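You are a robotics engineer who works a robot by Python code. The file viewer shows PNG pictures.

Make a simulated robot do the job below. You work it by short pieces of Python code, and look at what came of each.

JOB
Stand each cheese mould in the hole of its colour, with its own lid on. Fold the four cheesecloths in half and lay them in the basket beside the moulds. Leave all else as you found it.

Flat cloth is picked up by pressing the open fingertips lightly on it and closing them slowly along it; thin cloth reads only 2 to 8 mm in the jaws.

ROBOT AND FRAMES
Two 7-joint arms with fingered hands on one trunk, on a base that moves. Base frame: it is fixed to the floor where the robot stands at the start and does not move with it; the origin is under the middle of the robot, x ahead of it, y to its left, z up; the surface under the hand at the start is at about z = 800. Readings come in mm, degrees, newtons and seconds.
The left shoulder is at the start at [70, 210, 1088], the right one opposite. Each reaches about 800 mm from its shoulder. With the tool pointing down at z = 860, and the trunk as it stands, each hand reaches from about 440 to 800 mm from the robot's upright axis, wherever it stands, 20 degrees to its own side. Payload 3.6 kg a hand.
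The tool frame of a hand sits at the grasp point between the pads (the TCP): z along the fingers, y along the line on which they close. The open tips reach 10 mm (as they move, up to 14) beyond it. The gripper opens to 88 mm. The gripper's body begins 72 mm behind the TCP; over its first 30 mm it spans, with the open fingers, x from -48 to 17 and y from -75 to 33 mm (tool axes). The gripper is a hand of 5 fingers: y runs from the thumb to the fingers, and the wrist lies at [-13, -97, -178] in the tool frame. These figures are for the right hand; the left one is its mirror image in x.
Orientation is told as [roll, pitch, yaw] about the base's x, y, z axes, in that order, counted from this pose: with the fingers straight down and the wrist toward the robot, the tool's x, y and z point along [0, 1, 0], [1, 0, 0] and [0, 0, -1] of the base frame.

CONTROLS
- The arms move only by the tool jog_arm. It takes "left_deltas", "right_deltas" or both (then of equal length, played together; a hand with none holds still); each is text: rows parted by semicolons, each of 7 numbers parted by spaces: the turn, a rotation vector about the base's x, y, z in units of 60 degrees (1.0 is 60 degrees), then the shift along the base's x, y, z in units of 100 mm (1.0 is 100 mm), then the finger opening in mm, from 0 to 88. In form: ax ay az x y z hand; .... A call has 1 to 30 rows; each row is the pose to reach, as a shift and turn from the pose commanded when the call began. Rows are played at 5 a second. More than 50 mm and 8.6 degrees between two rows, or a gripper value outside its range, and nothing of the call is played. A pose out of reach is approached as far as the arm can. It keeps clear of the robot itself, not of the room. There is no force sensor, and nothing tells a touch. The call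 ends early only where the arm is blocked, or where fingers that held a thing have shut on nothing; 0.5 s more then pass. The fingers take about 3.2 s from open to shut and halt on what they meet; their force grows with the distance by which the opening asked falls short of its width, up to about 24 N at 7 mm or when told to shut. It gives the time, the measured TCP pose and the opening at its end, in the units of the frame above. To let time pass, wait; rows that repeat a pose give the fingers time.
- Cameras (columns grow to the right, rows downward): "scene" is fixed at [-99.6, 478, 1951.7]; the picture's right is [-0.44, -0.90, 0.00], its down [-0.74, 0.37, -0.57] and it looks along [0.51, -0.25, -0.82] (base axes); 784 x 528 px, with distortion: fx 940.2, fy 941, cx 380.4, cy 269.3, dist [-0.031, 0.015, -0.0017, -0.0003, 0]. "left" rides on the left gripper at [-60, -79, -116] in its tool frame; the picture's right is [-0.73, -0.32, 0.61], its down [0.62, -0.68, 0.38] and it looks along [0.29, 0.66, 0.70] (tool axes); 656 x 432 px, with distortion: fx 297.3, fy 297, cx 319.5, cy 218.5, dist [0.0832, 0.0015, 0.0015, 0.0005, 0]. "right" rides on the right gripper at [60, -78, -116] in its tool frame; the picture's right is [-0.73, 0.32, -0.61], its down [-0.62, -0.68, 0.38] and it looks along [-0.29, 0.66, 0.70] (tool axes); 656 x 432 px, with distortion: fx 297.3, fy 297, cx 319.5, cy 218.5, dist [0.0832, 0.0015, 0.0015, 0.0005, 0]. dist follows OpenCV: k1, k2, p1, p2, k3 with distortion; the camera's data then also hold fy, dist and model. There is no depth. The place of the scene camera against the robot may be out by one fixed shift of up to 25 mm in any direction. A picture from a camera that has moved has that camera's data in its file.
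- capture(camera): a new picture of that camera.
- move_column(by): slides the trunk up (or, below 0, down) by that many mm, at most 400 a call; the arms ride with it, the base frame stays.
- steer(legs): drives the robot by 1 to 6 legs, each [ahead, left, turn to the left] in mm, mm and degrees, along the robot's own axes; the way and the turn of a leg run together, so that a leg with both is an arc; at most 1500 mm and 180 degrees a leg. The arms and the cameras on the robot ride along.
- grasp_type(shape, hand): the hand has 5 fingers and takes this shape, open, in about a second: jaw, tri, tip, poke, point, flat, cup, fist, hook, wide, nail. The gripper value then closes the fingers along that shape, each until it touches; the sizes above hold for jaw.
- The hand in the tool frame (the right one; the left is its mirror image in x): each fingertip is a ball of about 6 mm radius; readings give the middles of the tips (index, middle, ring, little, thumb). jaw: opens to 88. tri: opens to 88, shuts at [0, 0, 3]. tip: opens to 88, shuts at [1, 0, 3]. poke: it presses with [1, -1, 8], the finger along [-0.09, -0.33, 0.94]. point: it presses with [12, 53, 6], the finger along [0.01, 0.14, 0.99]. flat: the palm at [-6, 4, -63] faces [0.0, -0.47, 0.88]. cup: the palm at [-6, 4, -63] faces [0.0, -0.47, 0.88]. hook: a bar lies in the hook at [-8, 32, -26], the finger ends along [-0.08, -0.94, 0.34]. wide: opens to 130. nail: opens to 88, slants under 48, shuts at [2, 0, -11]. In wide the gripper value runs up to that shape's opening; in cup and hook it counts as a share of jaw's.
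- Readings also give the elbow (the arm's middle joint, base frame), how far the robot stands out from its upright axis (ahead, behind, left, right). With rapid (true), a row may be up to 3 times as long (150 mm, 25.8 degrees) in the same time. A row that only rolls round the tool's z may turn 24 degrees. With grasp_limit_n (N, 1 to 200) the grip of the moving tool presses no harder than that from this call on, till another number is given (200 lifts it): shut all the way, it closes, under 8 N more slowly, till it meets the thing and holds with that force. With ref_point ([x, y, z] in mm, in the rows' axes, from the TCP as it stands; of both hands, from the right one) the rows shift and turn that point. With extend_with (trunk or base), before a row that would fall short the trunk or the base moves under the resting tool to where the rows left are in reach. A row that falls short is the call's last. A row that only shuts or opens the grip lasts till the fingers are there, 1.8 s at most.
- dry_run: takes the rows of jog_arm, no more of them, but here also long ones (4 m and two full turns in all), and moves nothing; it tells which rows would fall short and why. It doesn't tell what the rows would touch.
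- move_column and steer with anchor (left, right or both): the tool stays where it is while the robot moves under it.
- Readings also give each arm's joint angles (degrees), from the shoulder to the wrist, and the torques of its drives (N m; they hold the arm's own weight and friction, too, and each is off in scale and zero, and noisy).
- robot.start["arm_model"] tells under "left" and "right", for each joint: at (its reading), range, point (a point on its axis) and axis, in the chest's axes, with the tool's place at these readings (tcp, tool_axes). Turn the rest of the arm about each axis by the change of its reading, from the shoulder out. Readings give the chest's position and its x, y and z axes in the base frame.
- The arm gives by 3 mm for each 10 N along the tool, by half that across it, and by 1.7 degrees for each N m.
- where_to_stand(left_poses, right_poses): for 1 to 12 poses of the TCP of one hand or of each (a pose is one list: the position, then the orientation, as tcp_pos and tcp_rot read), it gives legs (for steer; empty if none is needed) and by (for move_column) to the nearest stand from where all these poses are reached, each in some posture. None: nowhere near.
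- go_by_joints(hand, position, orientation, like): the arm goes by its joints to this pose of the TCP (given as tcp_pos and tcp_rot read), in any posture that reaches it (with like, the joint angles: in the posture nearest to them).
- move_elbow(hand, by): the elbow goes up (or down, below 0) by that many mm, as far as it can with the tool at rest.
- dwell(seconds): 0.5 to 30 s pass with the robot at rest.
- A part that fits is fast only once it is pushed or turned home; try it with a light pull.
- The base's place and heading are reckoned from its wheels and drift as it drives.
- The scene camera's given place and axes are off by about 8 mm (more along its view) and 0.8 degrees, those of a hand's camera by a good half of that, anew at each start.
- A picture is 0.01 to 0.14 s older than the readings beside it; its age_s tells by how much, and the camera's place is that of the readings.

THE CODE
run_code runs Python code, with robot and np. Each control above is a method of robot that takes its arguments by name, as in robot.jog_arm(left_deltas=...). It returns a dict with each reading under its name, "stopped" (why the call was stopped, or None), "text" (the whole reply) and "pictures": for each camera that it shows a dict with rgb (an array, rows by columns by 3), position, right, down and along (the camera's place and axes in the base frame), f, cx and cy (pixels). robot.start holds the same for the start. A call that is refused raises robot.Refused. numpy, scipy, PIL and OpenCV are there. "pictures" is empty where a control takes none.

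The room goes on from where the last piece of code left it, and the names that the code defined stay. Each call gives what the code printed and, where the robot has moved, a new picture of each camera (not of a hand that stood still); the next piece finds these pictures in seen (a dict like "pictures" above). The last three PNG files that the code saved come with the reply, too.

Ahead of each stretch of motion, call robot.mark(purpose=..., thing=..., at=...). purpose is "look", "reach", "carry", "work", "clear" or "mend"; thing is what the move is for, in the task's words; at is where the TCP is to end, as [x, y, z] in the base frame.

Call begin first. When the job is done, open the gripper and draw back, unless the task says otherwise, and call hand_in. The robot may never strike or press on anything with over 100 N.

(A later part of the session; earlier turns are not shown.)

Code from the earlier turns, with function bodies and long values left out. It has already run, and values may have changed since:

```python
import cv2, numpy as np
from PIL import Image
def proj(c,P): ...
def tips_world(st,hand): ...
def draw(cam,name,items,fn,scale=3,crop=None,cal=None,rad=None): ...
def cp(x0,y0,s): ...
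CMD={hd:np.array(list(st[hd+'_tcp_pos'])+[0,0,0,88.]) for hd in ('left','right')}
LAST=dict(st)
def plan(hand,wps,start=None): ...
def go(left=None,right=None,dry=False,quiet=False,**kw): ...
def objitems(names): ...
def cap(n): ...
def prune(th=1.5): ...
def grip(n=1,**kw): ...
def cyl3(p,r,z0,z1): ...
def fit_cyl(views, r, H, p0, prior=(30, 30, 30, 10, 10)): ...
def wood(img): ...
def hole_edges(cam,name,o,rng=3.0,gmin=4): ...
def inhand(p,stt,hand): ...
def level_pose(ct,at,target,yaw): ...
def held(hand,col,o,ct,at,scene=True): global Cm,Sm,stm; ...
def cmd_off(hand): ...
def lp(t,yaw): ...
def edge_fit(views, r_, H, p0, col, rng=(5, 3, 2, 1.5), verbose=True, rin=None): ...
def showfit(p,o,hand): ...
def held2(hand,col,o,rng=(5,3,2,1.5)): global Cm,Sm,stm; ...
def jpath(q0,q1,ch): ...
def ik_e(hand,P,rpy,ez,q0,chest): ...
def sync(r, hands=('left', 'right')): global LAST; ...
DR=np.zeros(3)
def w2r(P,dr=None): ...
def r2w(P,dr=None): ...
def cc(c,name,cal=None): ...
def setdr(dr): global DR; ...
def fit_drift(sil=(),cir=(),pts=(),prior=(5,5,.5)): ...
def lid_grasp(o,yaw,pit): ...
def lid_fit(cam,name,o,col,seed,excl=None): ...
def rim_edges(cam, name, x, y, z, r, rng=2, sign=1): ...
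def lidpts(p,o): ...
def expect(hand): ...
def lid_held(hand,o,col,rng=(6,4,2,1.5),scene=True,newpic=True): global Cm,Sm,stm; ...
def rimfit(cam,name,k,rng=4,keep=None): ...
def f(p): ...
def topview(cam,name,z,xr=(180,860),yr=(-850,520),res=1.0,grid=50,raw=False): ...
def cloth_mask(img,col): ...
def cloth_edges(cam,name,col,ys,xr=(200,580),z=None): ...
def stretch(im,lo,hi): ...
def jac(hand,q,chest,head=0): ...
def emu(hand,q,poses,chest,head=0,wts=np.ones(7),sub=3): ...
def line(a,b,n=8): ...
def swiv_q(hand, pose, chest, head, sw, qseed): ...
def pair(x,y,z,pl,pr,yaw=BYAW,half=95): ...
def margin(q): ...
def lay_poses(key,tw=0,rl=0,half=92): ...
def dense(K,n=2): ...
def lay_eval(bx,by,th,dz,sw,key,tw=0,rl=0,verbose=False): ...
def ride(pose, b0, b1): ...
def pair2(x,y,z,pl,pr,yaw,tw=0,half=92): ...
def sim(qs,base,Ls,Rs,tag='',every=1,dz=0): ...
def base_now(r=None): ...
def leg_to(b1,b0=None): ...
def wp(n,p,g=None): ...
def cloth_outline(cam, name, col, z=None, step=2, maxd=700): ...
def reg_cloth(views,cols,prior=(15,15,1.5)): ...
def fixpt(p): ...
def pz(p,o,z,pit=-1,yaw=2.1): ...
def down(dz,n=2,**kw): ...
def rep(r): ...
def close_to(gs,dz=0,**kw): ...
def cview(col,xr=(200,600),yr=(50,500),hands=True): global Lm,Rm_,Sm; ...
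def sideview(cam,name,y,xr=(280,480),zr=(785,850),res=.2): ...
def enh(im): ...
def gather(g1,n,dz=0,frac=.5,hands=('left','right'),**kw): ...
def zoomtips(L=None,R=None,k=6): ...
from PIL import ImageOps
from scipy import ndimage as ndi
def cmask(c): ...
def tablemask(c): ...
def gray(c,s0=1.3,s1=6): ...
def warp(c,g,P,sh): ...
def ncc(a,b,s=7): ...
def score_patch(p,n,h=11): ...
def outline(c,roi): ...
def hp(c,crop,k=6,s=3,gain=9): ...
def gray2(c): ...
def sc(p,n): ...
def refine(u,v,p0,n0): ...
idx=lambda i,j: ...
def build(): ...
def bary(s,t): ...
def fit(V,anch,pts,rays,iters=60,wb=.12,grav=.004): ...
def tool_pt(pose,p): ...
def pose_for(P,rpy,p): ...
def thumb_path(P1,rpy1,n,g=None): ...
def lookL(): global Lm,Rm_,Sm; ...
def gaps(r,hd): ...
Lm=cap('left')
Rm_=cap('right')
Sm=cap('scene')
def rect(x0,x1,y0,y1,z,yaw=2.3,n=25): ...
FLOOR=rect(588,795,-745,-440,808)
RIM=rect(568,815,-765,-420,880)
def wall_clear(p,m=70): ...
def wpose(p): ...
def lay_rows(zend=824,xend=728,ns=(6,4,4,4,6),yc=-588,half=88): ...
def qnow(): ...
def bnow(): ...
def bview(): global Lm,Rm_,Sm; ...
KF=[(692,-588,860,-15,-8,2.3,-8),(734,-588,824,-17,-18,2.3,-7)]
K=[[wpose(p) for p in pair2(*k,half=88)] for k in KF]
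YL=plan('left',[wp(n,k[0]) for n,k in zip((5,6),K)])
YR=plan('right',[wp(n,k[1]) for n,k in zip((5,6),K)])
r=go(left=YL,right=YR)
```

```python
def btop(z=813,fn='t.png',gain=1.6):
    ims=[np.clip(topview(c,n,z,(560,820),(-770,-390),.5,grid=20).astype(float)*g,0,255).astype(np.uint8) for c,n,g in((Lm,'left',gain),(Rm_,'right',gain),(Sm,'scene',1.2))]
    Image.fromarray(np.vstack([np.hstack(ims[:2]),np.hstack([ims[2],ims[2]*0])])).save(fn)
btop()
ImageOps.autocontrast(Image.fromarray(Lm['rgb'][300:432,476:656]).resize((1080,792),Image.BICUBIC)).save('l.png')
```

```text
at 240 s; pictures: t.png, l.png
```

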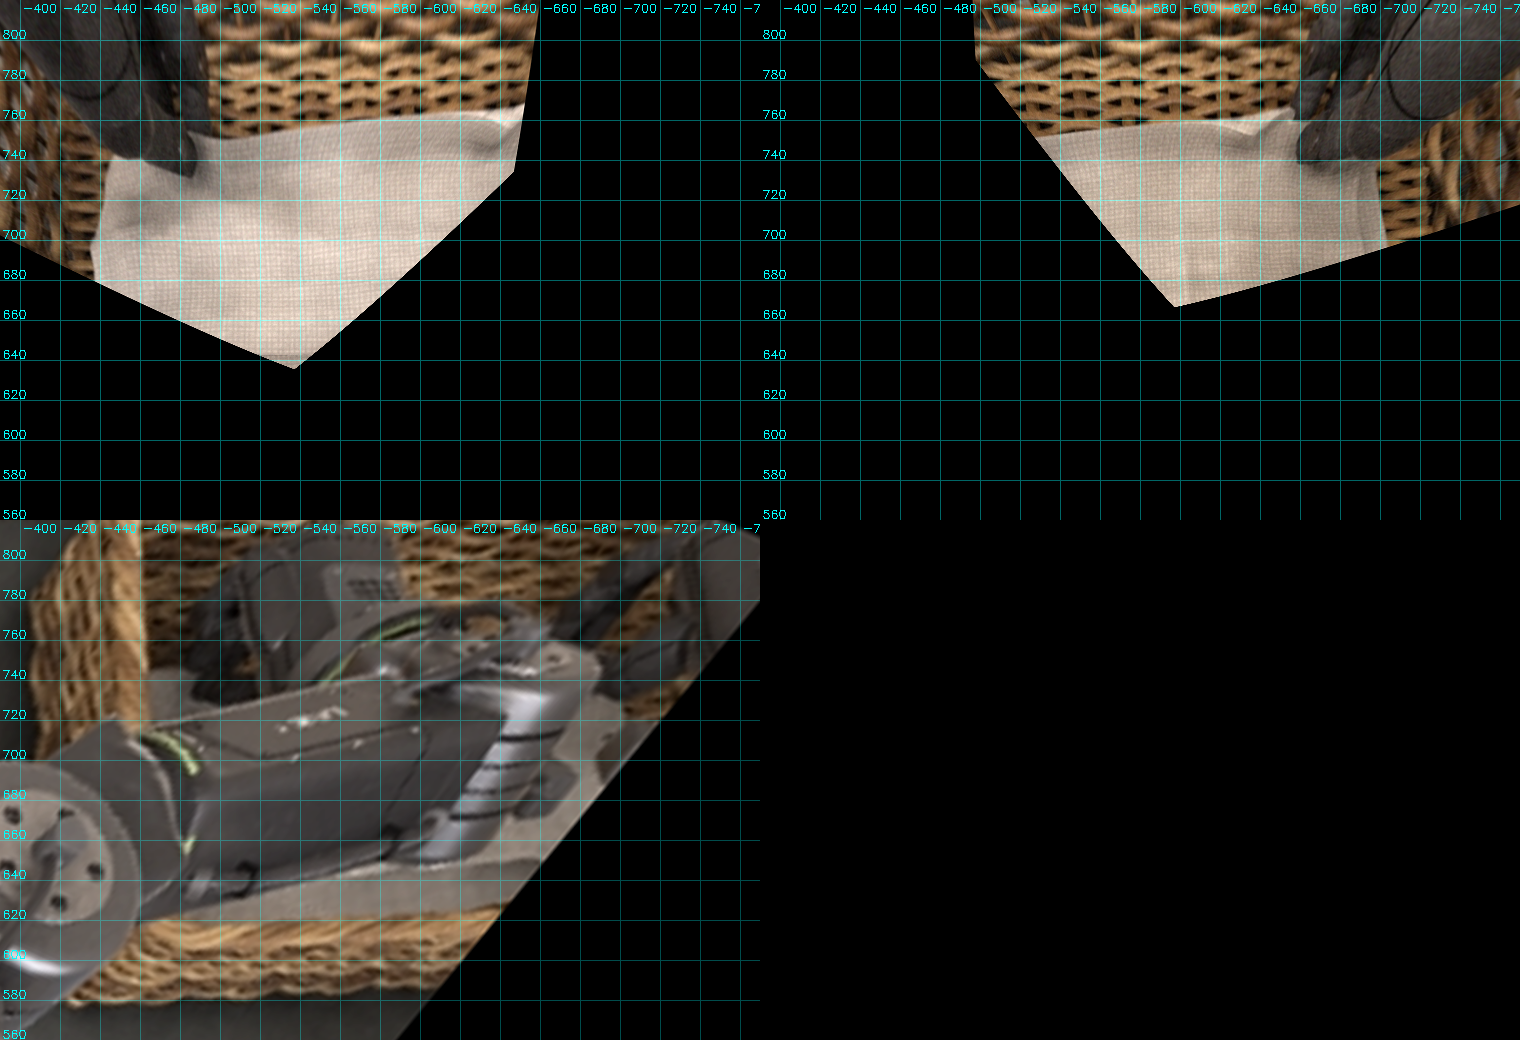

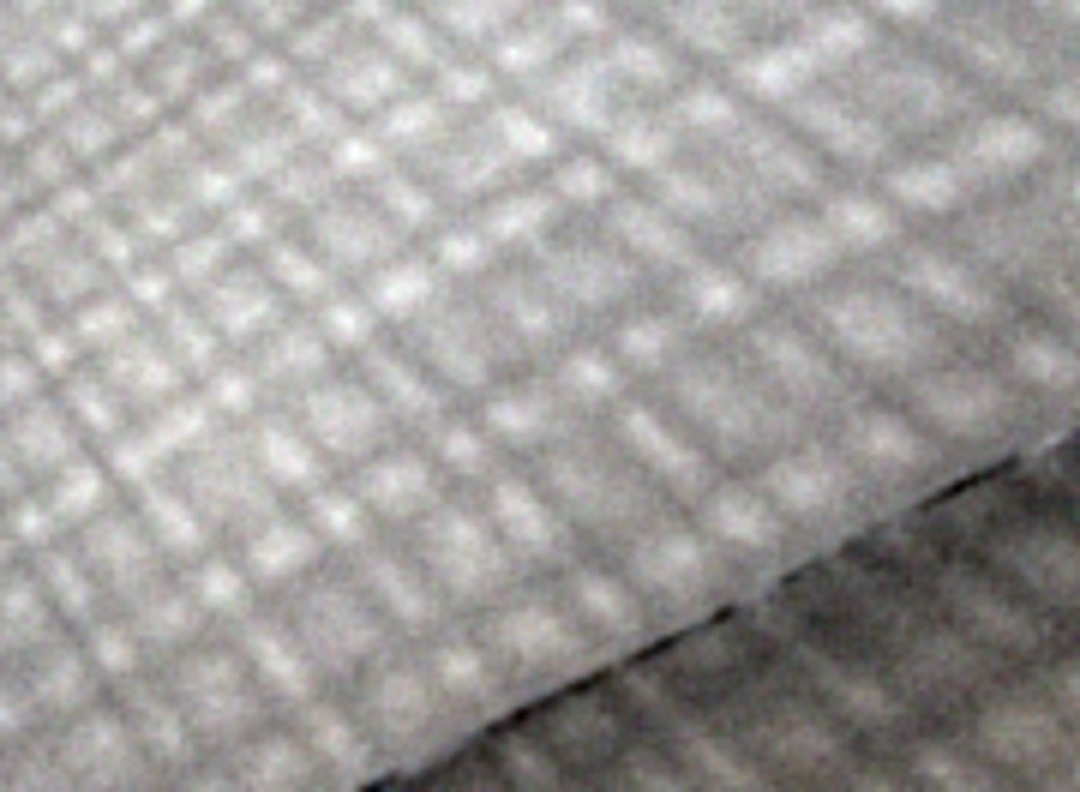

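```python
robot.mark(purpose='clear',thing='white cheesecloth: let go and draw back',at=[680,-663,935])
def release_rows(zend,xend=734,yc=-588,g=42):
    KF=[(xend+2,yc,zend+4,-17,-18,2.3,-7),(xend-8,yc,zend+45,-15,-11,2.3,-8),(672,yc,935,-10,6,2.3,-9)]
    K=[[wpose(p) for p in pair2(*k,half=88)] for k in KF]; out=[]
    for i,hd in enumerate(('left','right')):
        Y=plan(hd,[wp(n,k[i]) for n,k in zip((5,4,6),K)]); Y[:,6]=np.minimum(g,5.5*np.arange(1,len(Y)+1)); out.append(Y)
    return out
YL,YR=release_rows(824)
_=sim(qnow(),bnow(),YL[:,:6],YR[:,:6],'up',5)
r=go(left=YL,right=YR); bview(); btop()
```

```text
up min wall clearance 127 max err 0.2 0.2
   L [ 79.  -8. -95.  41.  30. -65.  85.] R [ 80.  17. -96.  29. 104. -23. -14.] [ 322. -587. 1032.] 139
   L [ 84.  -4. -91.  51.  35. -73.  81.] R [  89.   18. -101.   32.  102.  -38.   -5.] [ 324. -593. 1076.] 133
   L [ 95.  -1. -97.  63.  51. -79.  86.] R [  97.   19. -103.   34.  104.  -59.   -2.] [ 318. -599. 1119.] 127
t 245.0 stopped: None base [79.8, -192.8, -21.7] chest [84.0, -197.5, 1086.6]
  left [673.2, -485.8, 935.8] [0.3, -10.0, -6.1] w 40.8 cmd [ 673.8 -485.2  935.     0.   -10.    -6.    42. ] q [95.7, -1.4, -97.5, 63.1, 51.4, -79.4, 85.7] tq [14.3, -0.01, 4.56, -1.73, -0.52, 0.13, 0.07] elbow [493.0, -171.0, 1113.0]
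  right [682.2, -660.5, 935.4] [0.0, 5.8, -5.8] w 40.8 cmd [ 683. -661.  935.    0.    6.   -6.   42.] q [96.9, 20.7, -100.5, 36.4, 100.6, -59.0, -0.8] tq [18.26, -0.22, 3.72, -0.68, -0.23, 0.16, 0.1] elbow [313.0, -601.0, 1117.0]
at 245 s; pictures: scene, right, left, r.png, l.png, t.png
```

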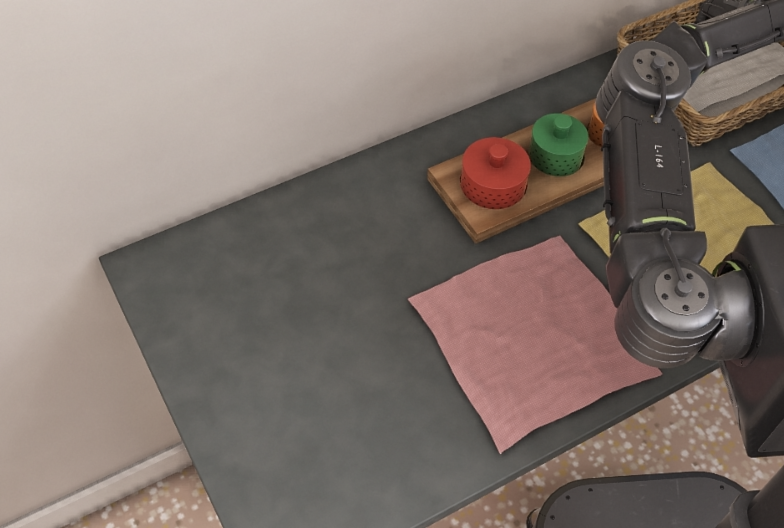

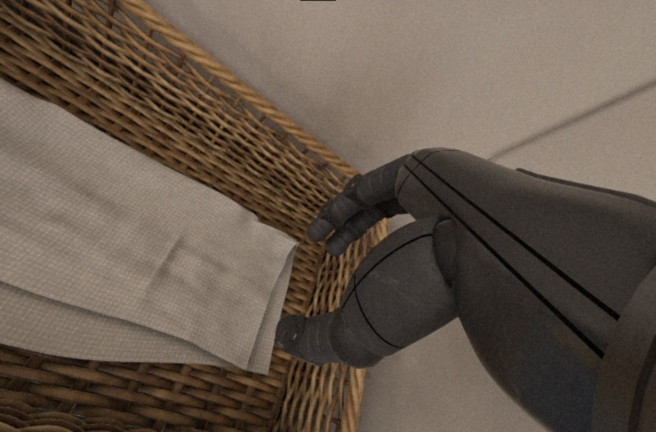

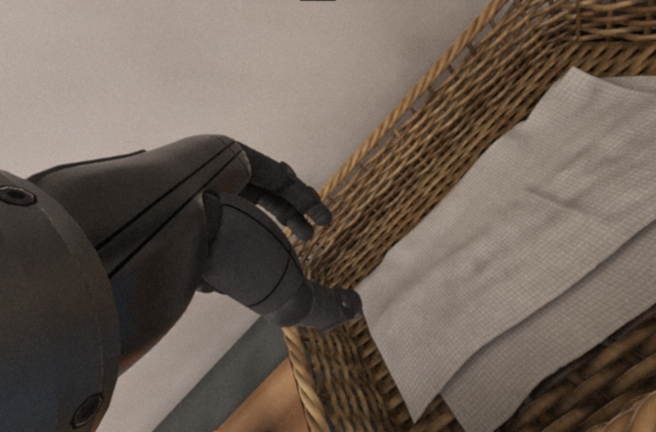

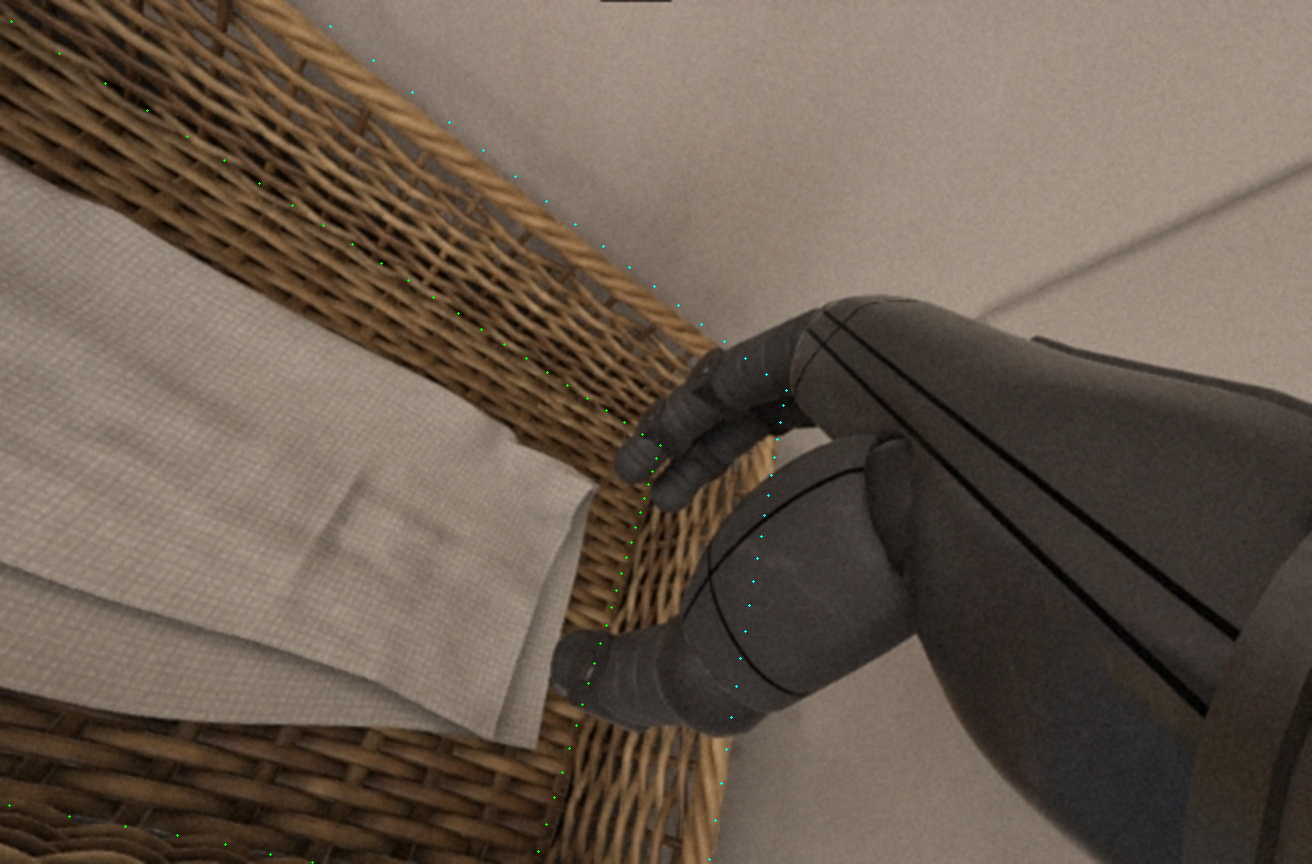

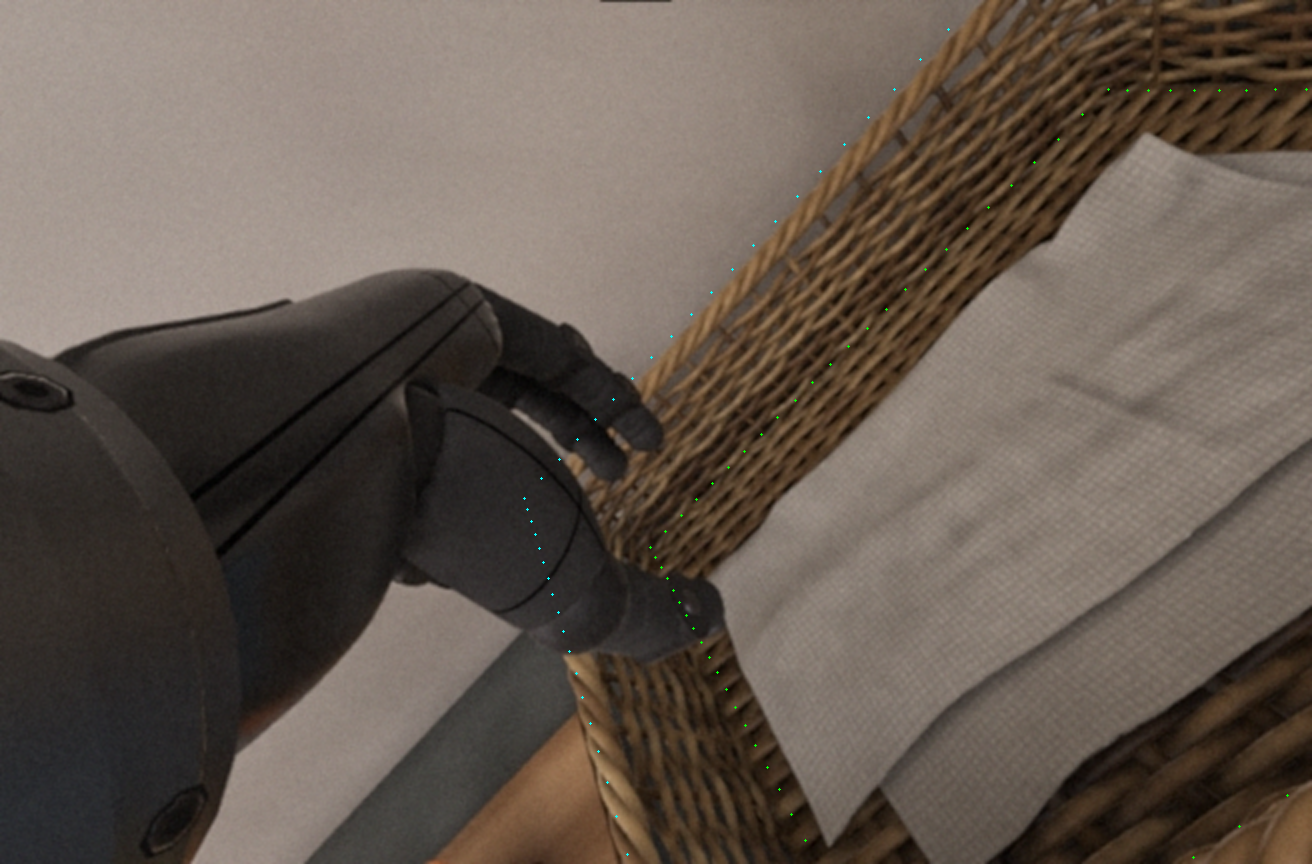

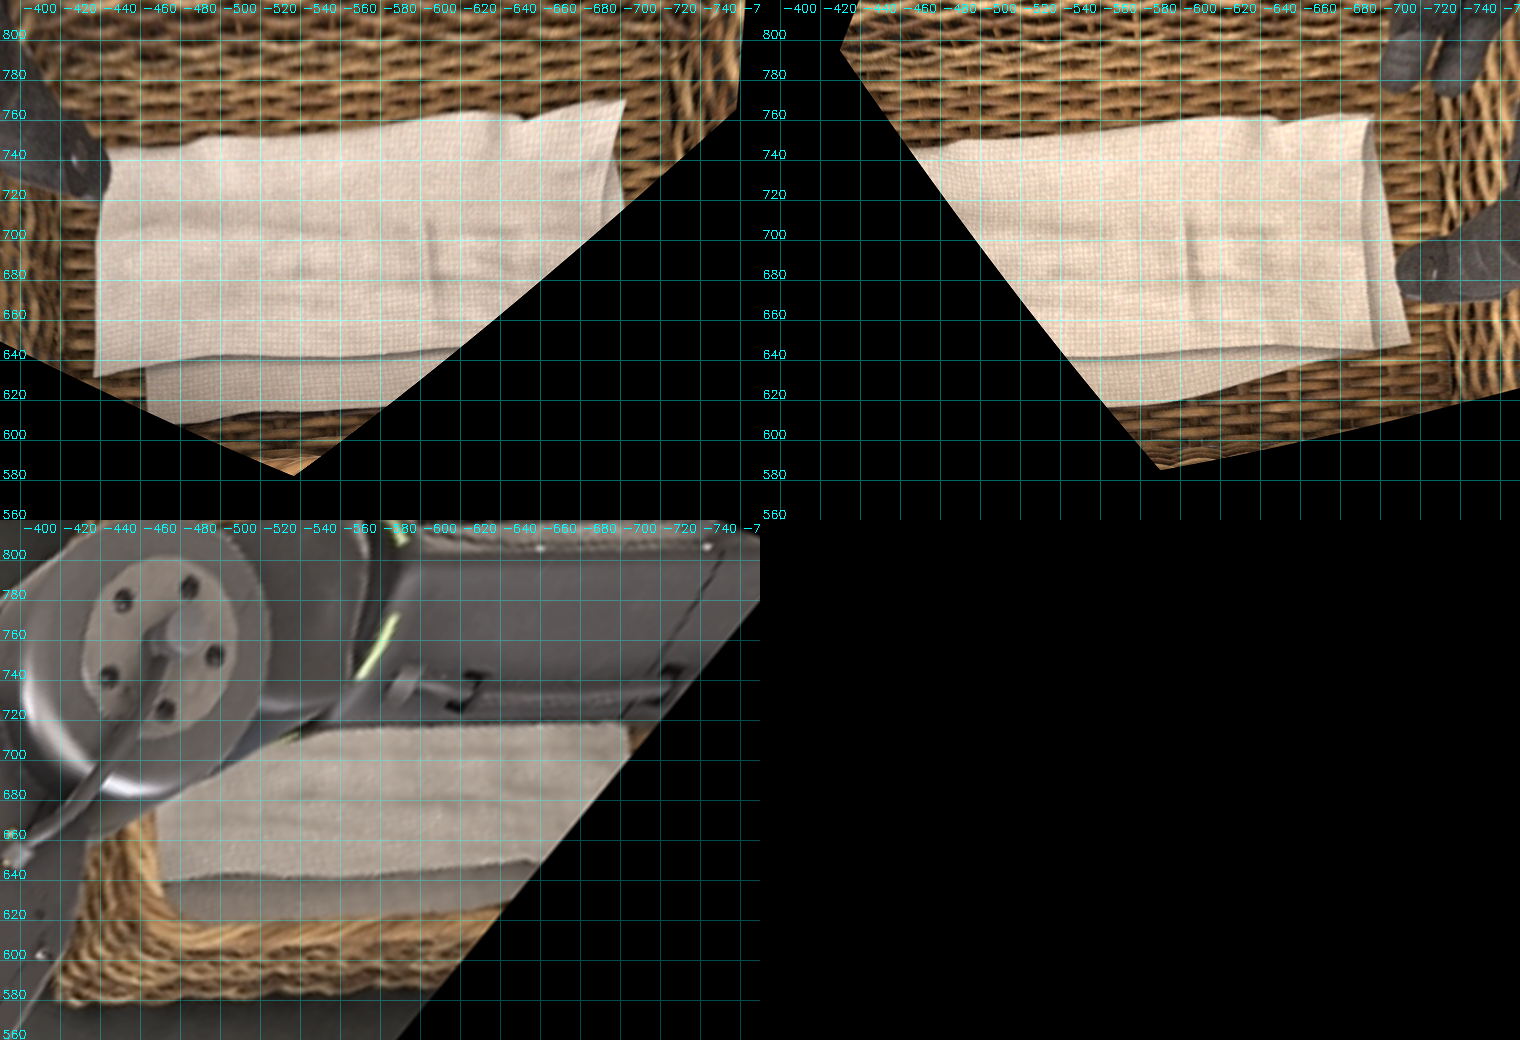

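```python
def gray3(c,th=70):
    g=c['rgb'].astype(np.float32).mean(2); return ndi.gaussian_filter(g,.6)-ndi.gaussian_filter(g,4)
def height_at(x,y,zr=(800,850),hw=12,views=None):
    views=views or [(cc(Lm,'left'),gray3(Lm)),(cc(Rm_,'right'),gray3(Rm_))]; a=np.arange(-hw,hw+.1,.7); A,B=[t.ravel() for t in np.meshgrid(a,a)]; zs=np.arange(*zr,.4); s=[]
    for z in zs:
        P=np.c_[x+A,y+B,np.full(len(A),z)]; w=[]
        for c,g in views:
            q=proj(c,P); t=ndi.map_coordinates(g,[q[:,1],q[:,0]],order=1,cval=0); w.append((t-t.mean())/(t.std()+1e-6))
        s.append(np.mean(w[0]*w[1]))
    i=np.argmax(s); return round(zs[i],1),round(float(s[i]),2)
for p in ((680,-545),(700,-540),(720,-520),(670,-580),(700,-600),(730,-600),(700,-660),(632,-570),(775,-560),(780,-620)): print(p,height_at(*p))
```

```text
(680, -545) (np.float64(814.4), 0.65)
(700, -540) (np.float64(814.0), 0.65)
(720, -520) (np.float64(811.2), 0.48)
(670, -580) (np.float64(815.2), 0.66)
(700, -600) (np.float64(814.0), 0.8)
(730, -600) (np.float64(811.2), 0.47)
(700, -660) (np.float64(814.4), 0.59)
(632, -570) (np.float64(812.4), 0.81)
(775, -560) (np.float64(806.0), 0.91)
(780, -620) (np.float64(808.4), 0.76)
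at 245 s; pictures: none, as the robot has not moved
```

```python
print(LAST['left_fingertips'])
TH=np.array(LAST['left_fingertips'][4])
A=pose_for([682,-468,815.3],[0,-11,-5],TH); print(A)
Y=plan('left',[(5,[702,-474,868],[0,-11,-5.5],None),(5,A[:3],A[3:],None)])
o=emu('left',qnow()[0],np.vstack([Y[:,:6],A+[-24,-14,0,0,0,0]]),LAST['chest position'],base_now()[2]); print([(a[0].round(0),round(a[3],1)) for a in o[4::3]])
robot.mark(purpose='work',thing='white cheesecloth: slide its top layer even',at=[685,-484,821])
r=go(left=Y); print(cmd_off('left'),tips_world(r,'left')[[0,1,4]].round(1))
Lm=cap('left'); Rm_=cap('right'); btop()
```

```text
[[-6.7, 25.8, 4.0], [6.9, 27.6, 4.4], [20.2, -6.5, -47.4], [31.4, -6.8, -51.9], [-0.2, -26.9, 0.6]]
[ 708.21 -470.09  821.02    0.    -11.     -5.  ]
[(array([  89.,   -1., -102.,   58.,   46.,  -72.,   88.]), np.float64(0.0)), (array([  85.,   -2., -103.,   55.,   44.,  -69.,   89.]), np.float64(0.1)), (array([  84.,   -4., -104.,   56.,   43.,  -71.,   92.]), np.float64(0.0))]
t 247.4 stopped: None base [79.8, -192.8, -21.7] chest [83.2, -197.0, 1087.4]
  left [707.1, -471.0, 824.0] [0.2, -10.5, -5.1] w 40.8 cmd [ 708.2 -470.1  821.     0.   -11.    -5.    42. ] q [80.7, -1.9, -95.8, 53.2, 37.3, -70.5, 85.6] tq [11.89, -1.38, 3.18, -1.06, -0.18, 0.15, 0.0] elbow [488.0, -172.0, 1035.0]
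[ 1.11  0.91 -2.98 -0.2  -0.5   0.1 ] [[ 732.5 -480.   824.7]
 [ 735.5 -466.6  824.7]
 [ 680.8 -468.9  818.5]]
at 247 s; pictures: scene, left, t.png
```

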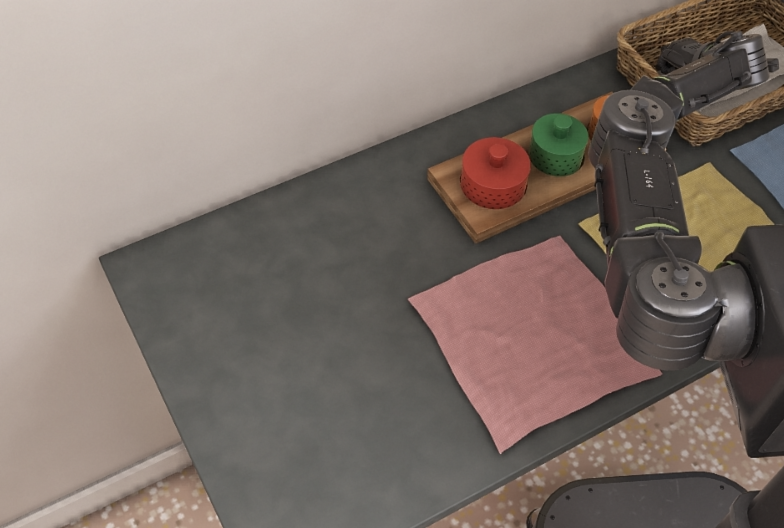

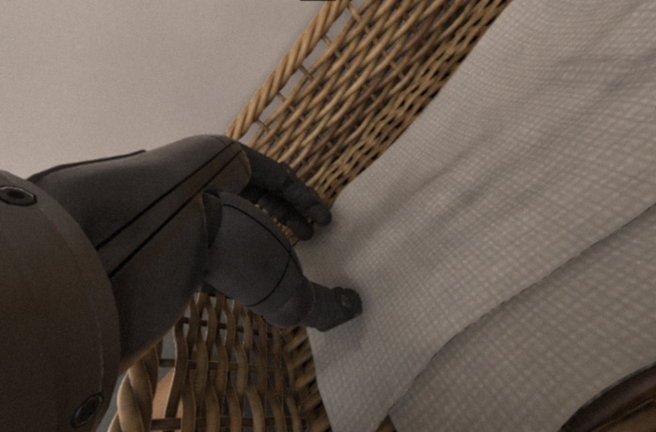

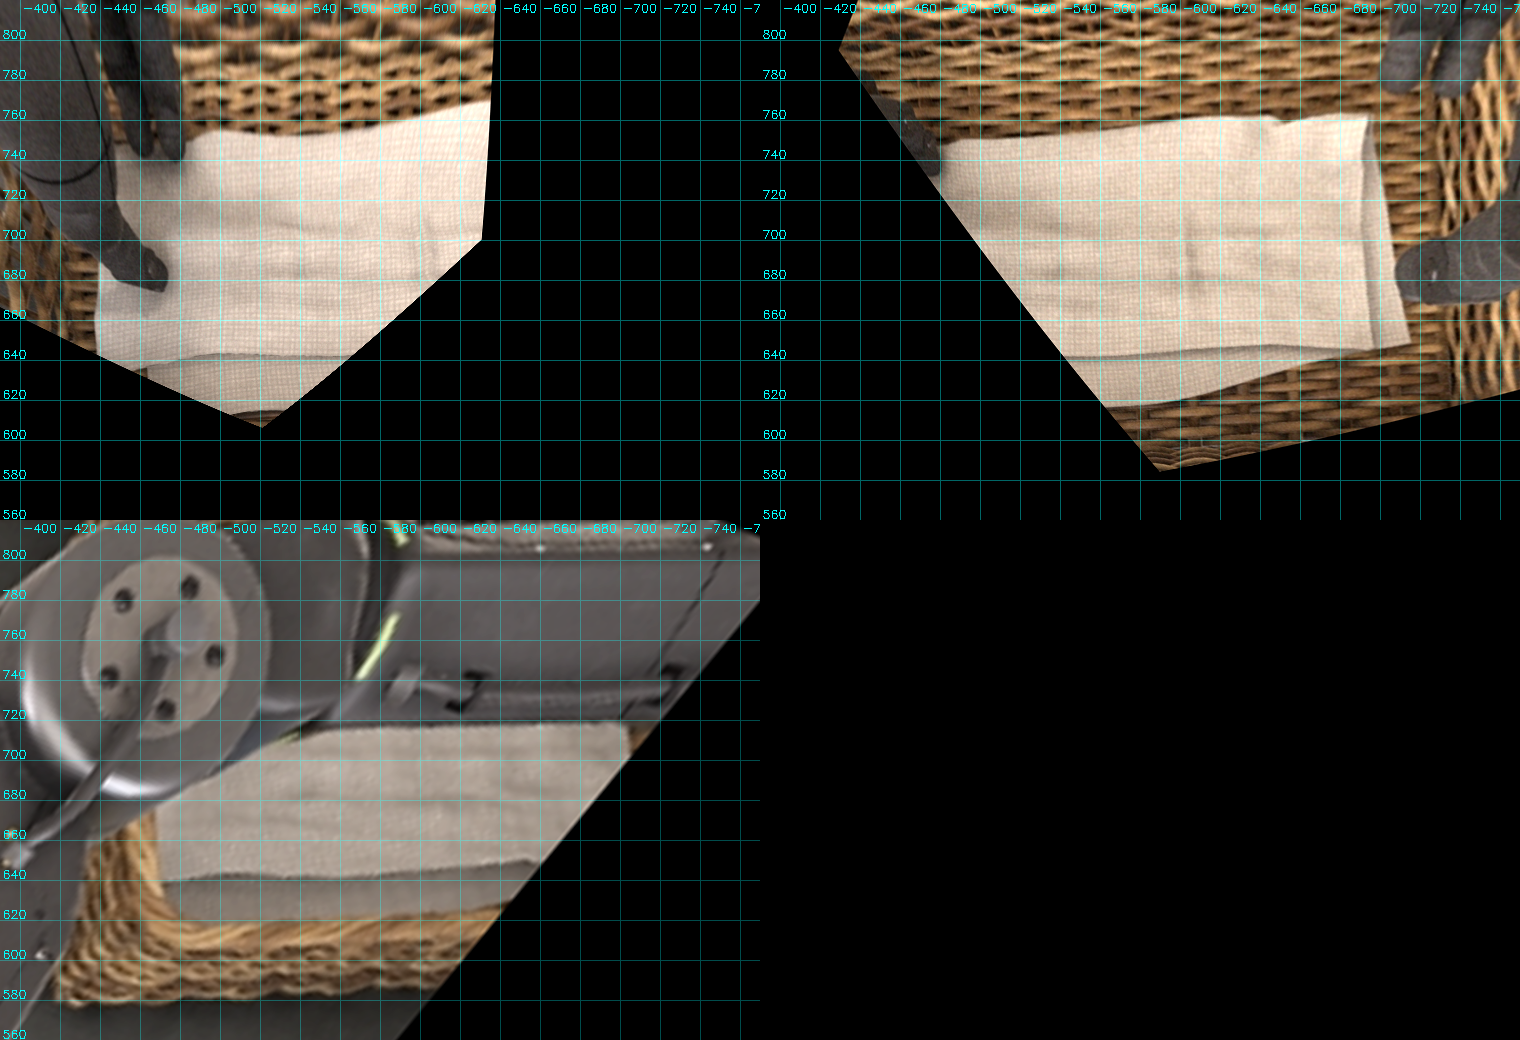

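```python
r=go(left=[(1,CMD['left'][:3]+[-1.5,-1,1.3],None,None),(5,CMD['left'][:3]+[-25,-14,1.3],None,None)]); print(cmd_off('left'),tips_world(r,'left')[[0,1,4]].round(1))
Lm=cap('left'); Rm_=cap('right'); Sm=cap('scene'); btop()
```

```text
t 249.2 stopped: None base [79.8, -192.8, -21.7] chest [83.7, -197.0, 1087.2]
  left [683.4, -484.4, 824.6] [0.2, -10.6, -5.1] w 41.8 cmd [ 683.2 -484.1  822.3    0.   -11.    -5.    42. ] q [80.5, -3.5, -95.6, 55.7, 36.3, -73.9, 88.0] tq [11.45, -1.6, 3.23, 0.05, 0.08, 0.09, 0.08] elbow [484.0, -180.0, 1034.0]
[-0.19  0.31 -2.28 -0.2  -0.4   0.1 ] [[ 708.8 -493.4  825.4]
 [ 711.8 -480.   825.4]
 [ 656.8 -481.5  816.8]]
at 249 s; pictures: scene, left, t.png
```

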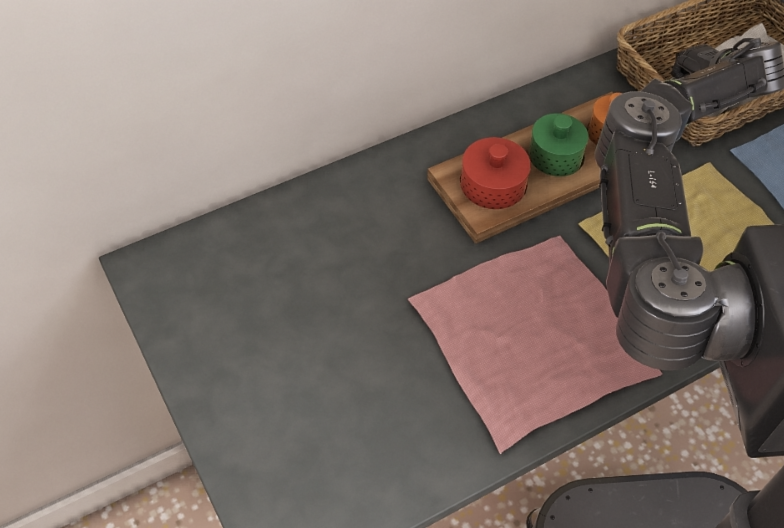

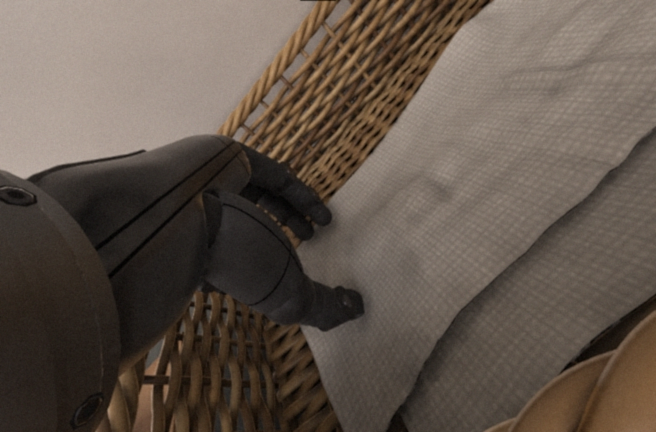

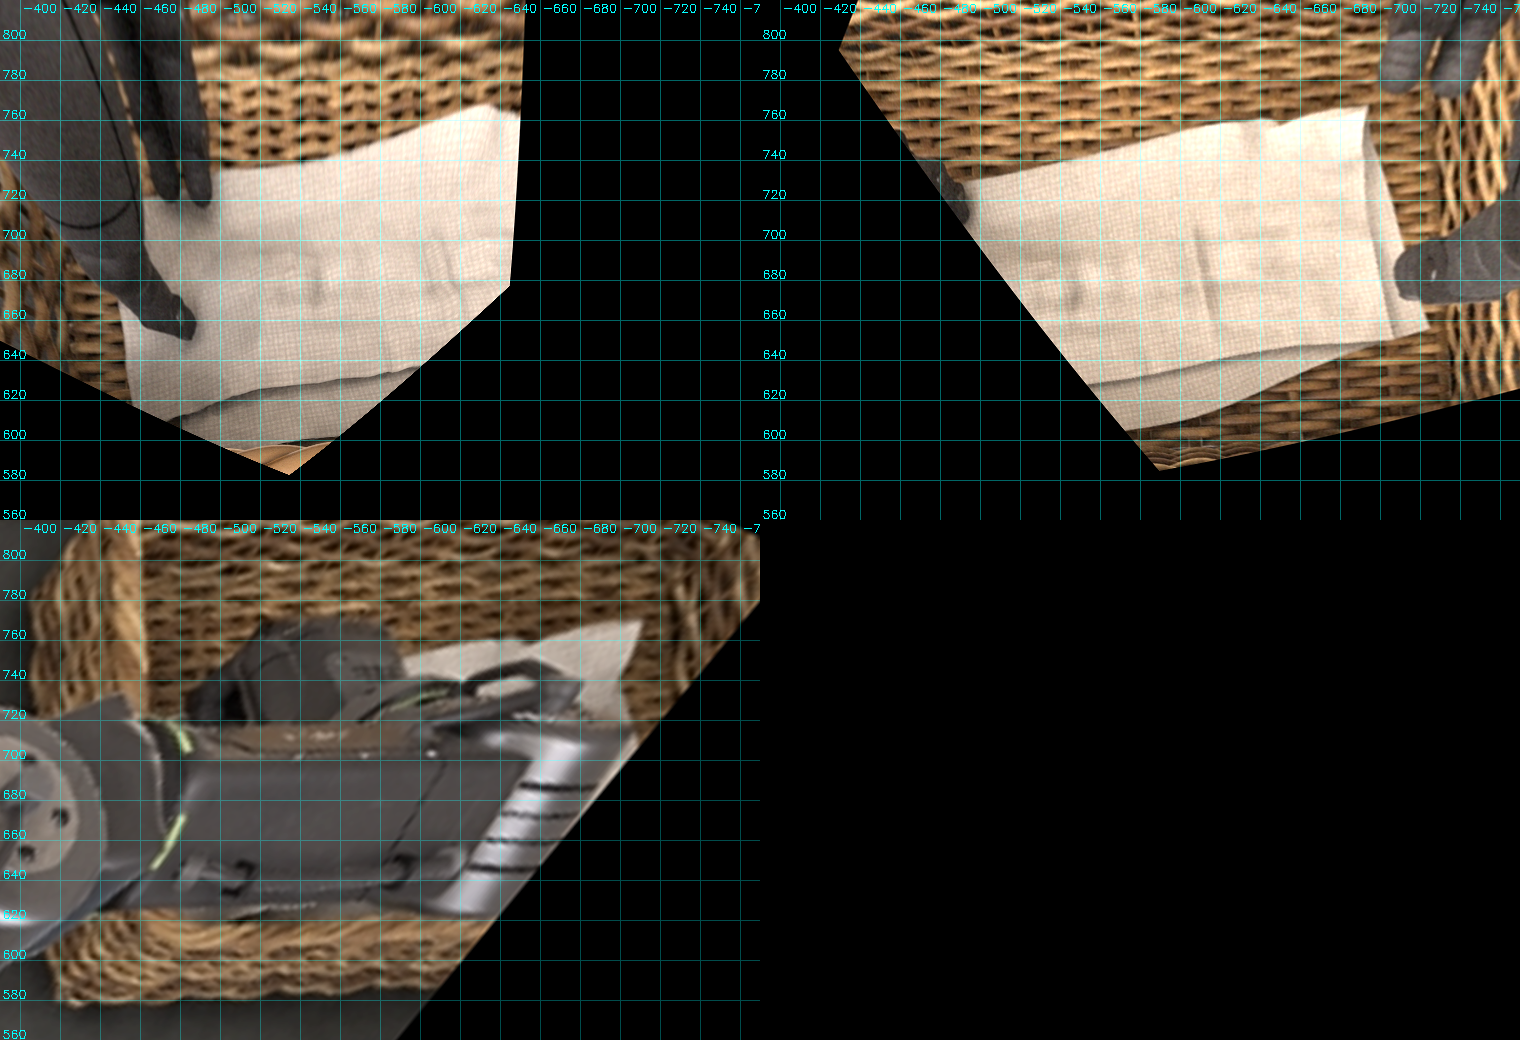

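```python
robot.mark(purpose='mend',thing='white cheesecloth: slide it back square in the basket',at=[717,-481,822])
r=go(left=[(6,CMD['left'][:3]+[34,3,0.5],None,None)]); print(cmd_off('left'),tips_world(r,'left')[[0,1,4]].round(1))
Lm=cap('left'); Rm_=cap('right'); Sm=cap('scene'); btop()
```

```text
t 250.8 stopped: None base [79.8, -192.8, -21.7] chest [83.7, -197.4, 1087.2]
  left [716.5, -481.6, 824.3] [0.1, -10.7, -5.1] w 40.8 cmd [ 717.2 -481.1  822.8    0.   -11.    -5.    42. ] q [80.1, -5.5, -94.4, 45.8, 37.1, -67.9, 82.4] tq [13.59, -1.03, 2.89, -0.93, -0.48, 0.16, 0.08] elbow [478.0, -189.0, 1033.0]
[ 0.71  0.51 -1.48 -0.1  -0.3   0.1 ] [[ 741.9 -490.6  825.1]
 [ 744.9 -477.2  825.1]
 [ 690.9 -479.9  816.9]]
at 251 s; pictures: scene, left, t.png
```

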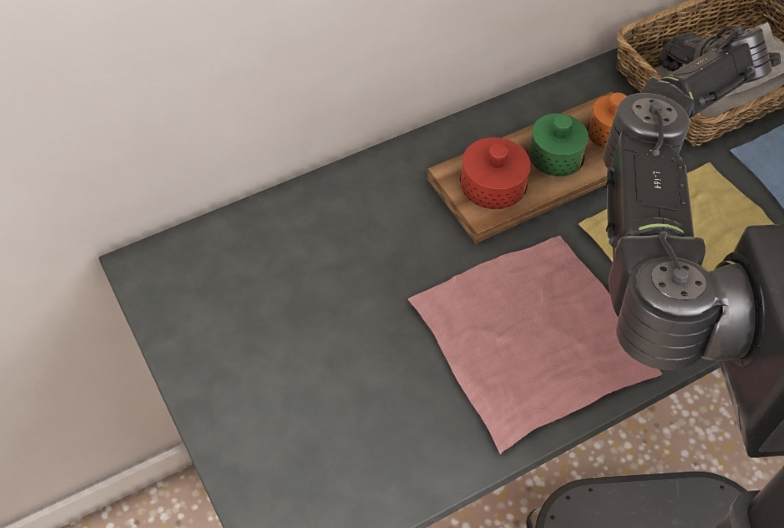

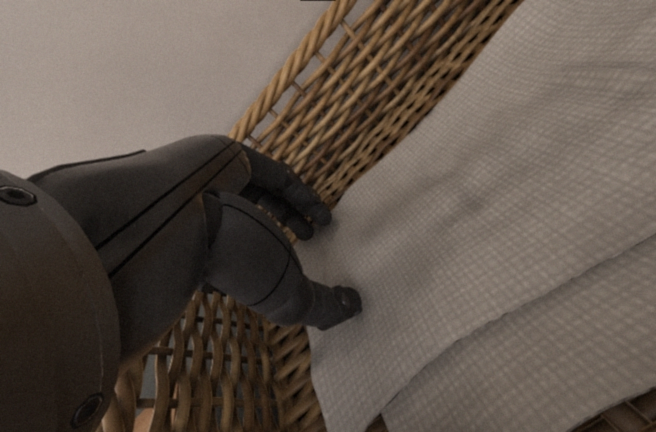

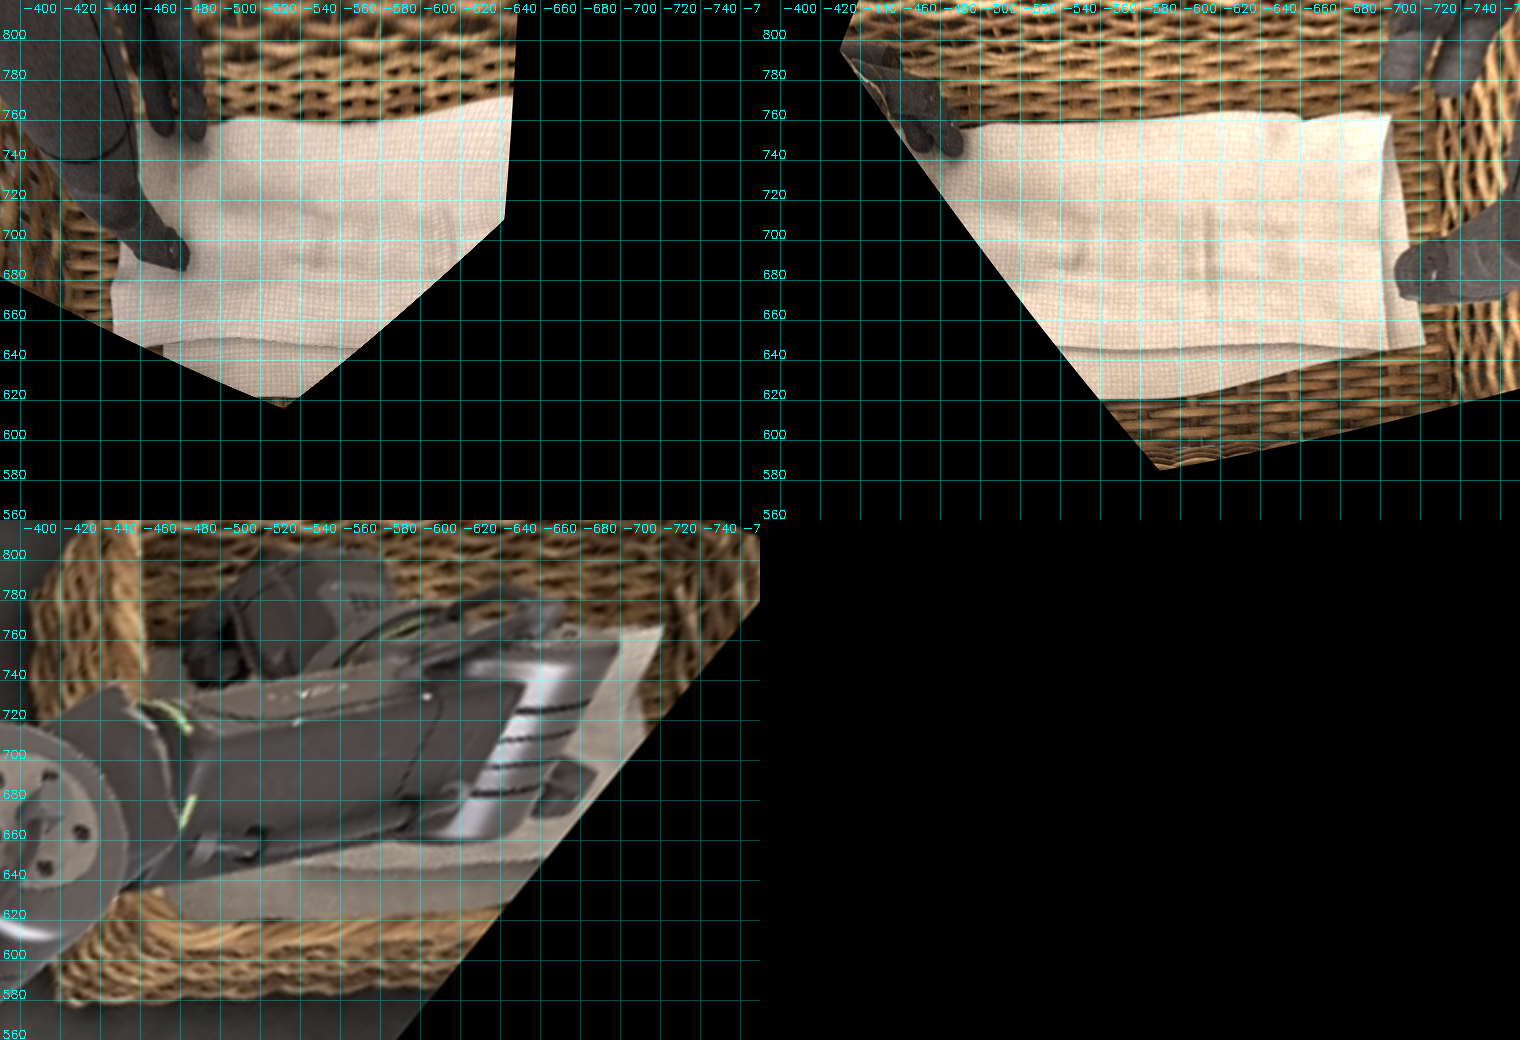

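```python
TH=np.array([0,-26.9,2.6]); rp=[5,-11,-5]
A=pose_for([668,-453.5,813.4],rp,TH); Bp=pose_for([643,-460,813.4],rp,TH)
Y=plan('left',[(2,CMD['left'][:3]+[-3,4,14],None,None),(3,A[:3]+[2,-3,15],rp,None),(3,A[:3],None,None)])
o=emu('left',qnow()[0],np.vstack([Y[:,:6],Bp]),LAST['chest position'],base_now()[2]); print([(a[0].round(0),round(a[3],1)) for a in o[-2:]])
robot.mark(purpose='work',thing='white cheesecloth: slide its top layer even',at=Bp[:3].round().tolist())
r=go(left=Y); print(cmd_off('left'),tips_world(r,'left')[[0,1,4]].round(1))
Lm=cap('left'); Rm_=cap('right'); Sm=cap('scene'); btop()
```

```text
[(array([ 81.,  -1., -97.,  58.,  36., -77.,  86.]), np.float64(0.0)), (array([  83.,   -1., -102.,   63.,   40.,  -79.,   91.]), np.float64(0.0))]
t 252.8 stopped: None base [79.8, -192.8, -21.7] chest [83.5, -197.2, 1086.2]
  left [692.7, -456.6, 823.8] [5.1, -10.7, -5.1] w 40.8 cmd [ 693.8 -456.   821.1    5.   -11.    -5.    42. ] q [81.7, -0.9, -97.5, 58.3, 37.6, -76.9, 86.0] tq [12.31, -0.85, 3.69, -1.12, -0.14, 0.08, 0.0] elbow [492.0, -168.0, 1038.0]
[ 1.09  0.62 -2.72 -0.1  -0.3   0.1 ] [[ 718.2 -465.2  824.1]
 [ 721.1 -451.8  825.2]
 [ 666.8 -453.8  816.3]]
at 253 s; pictures: scene, left, t.png
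```

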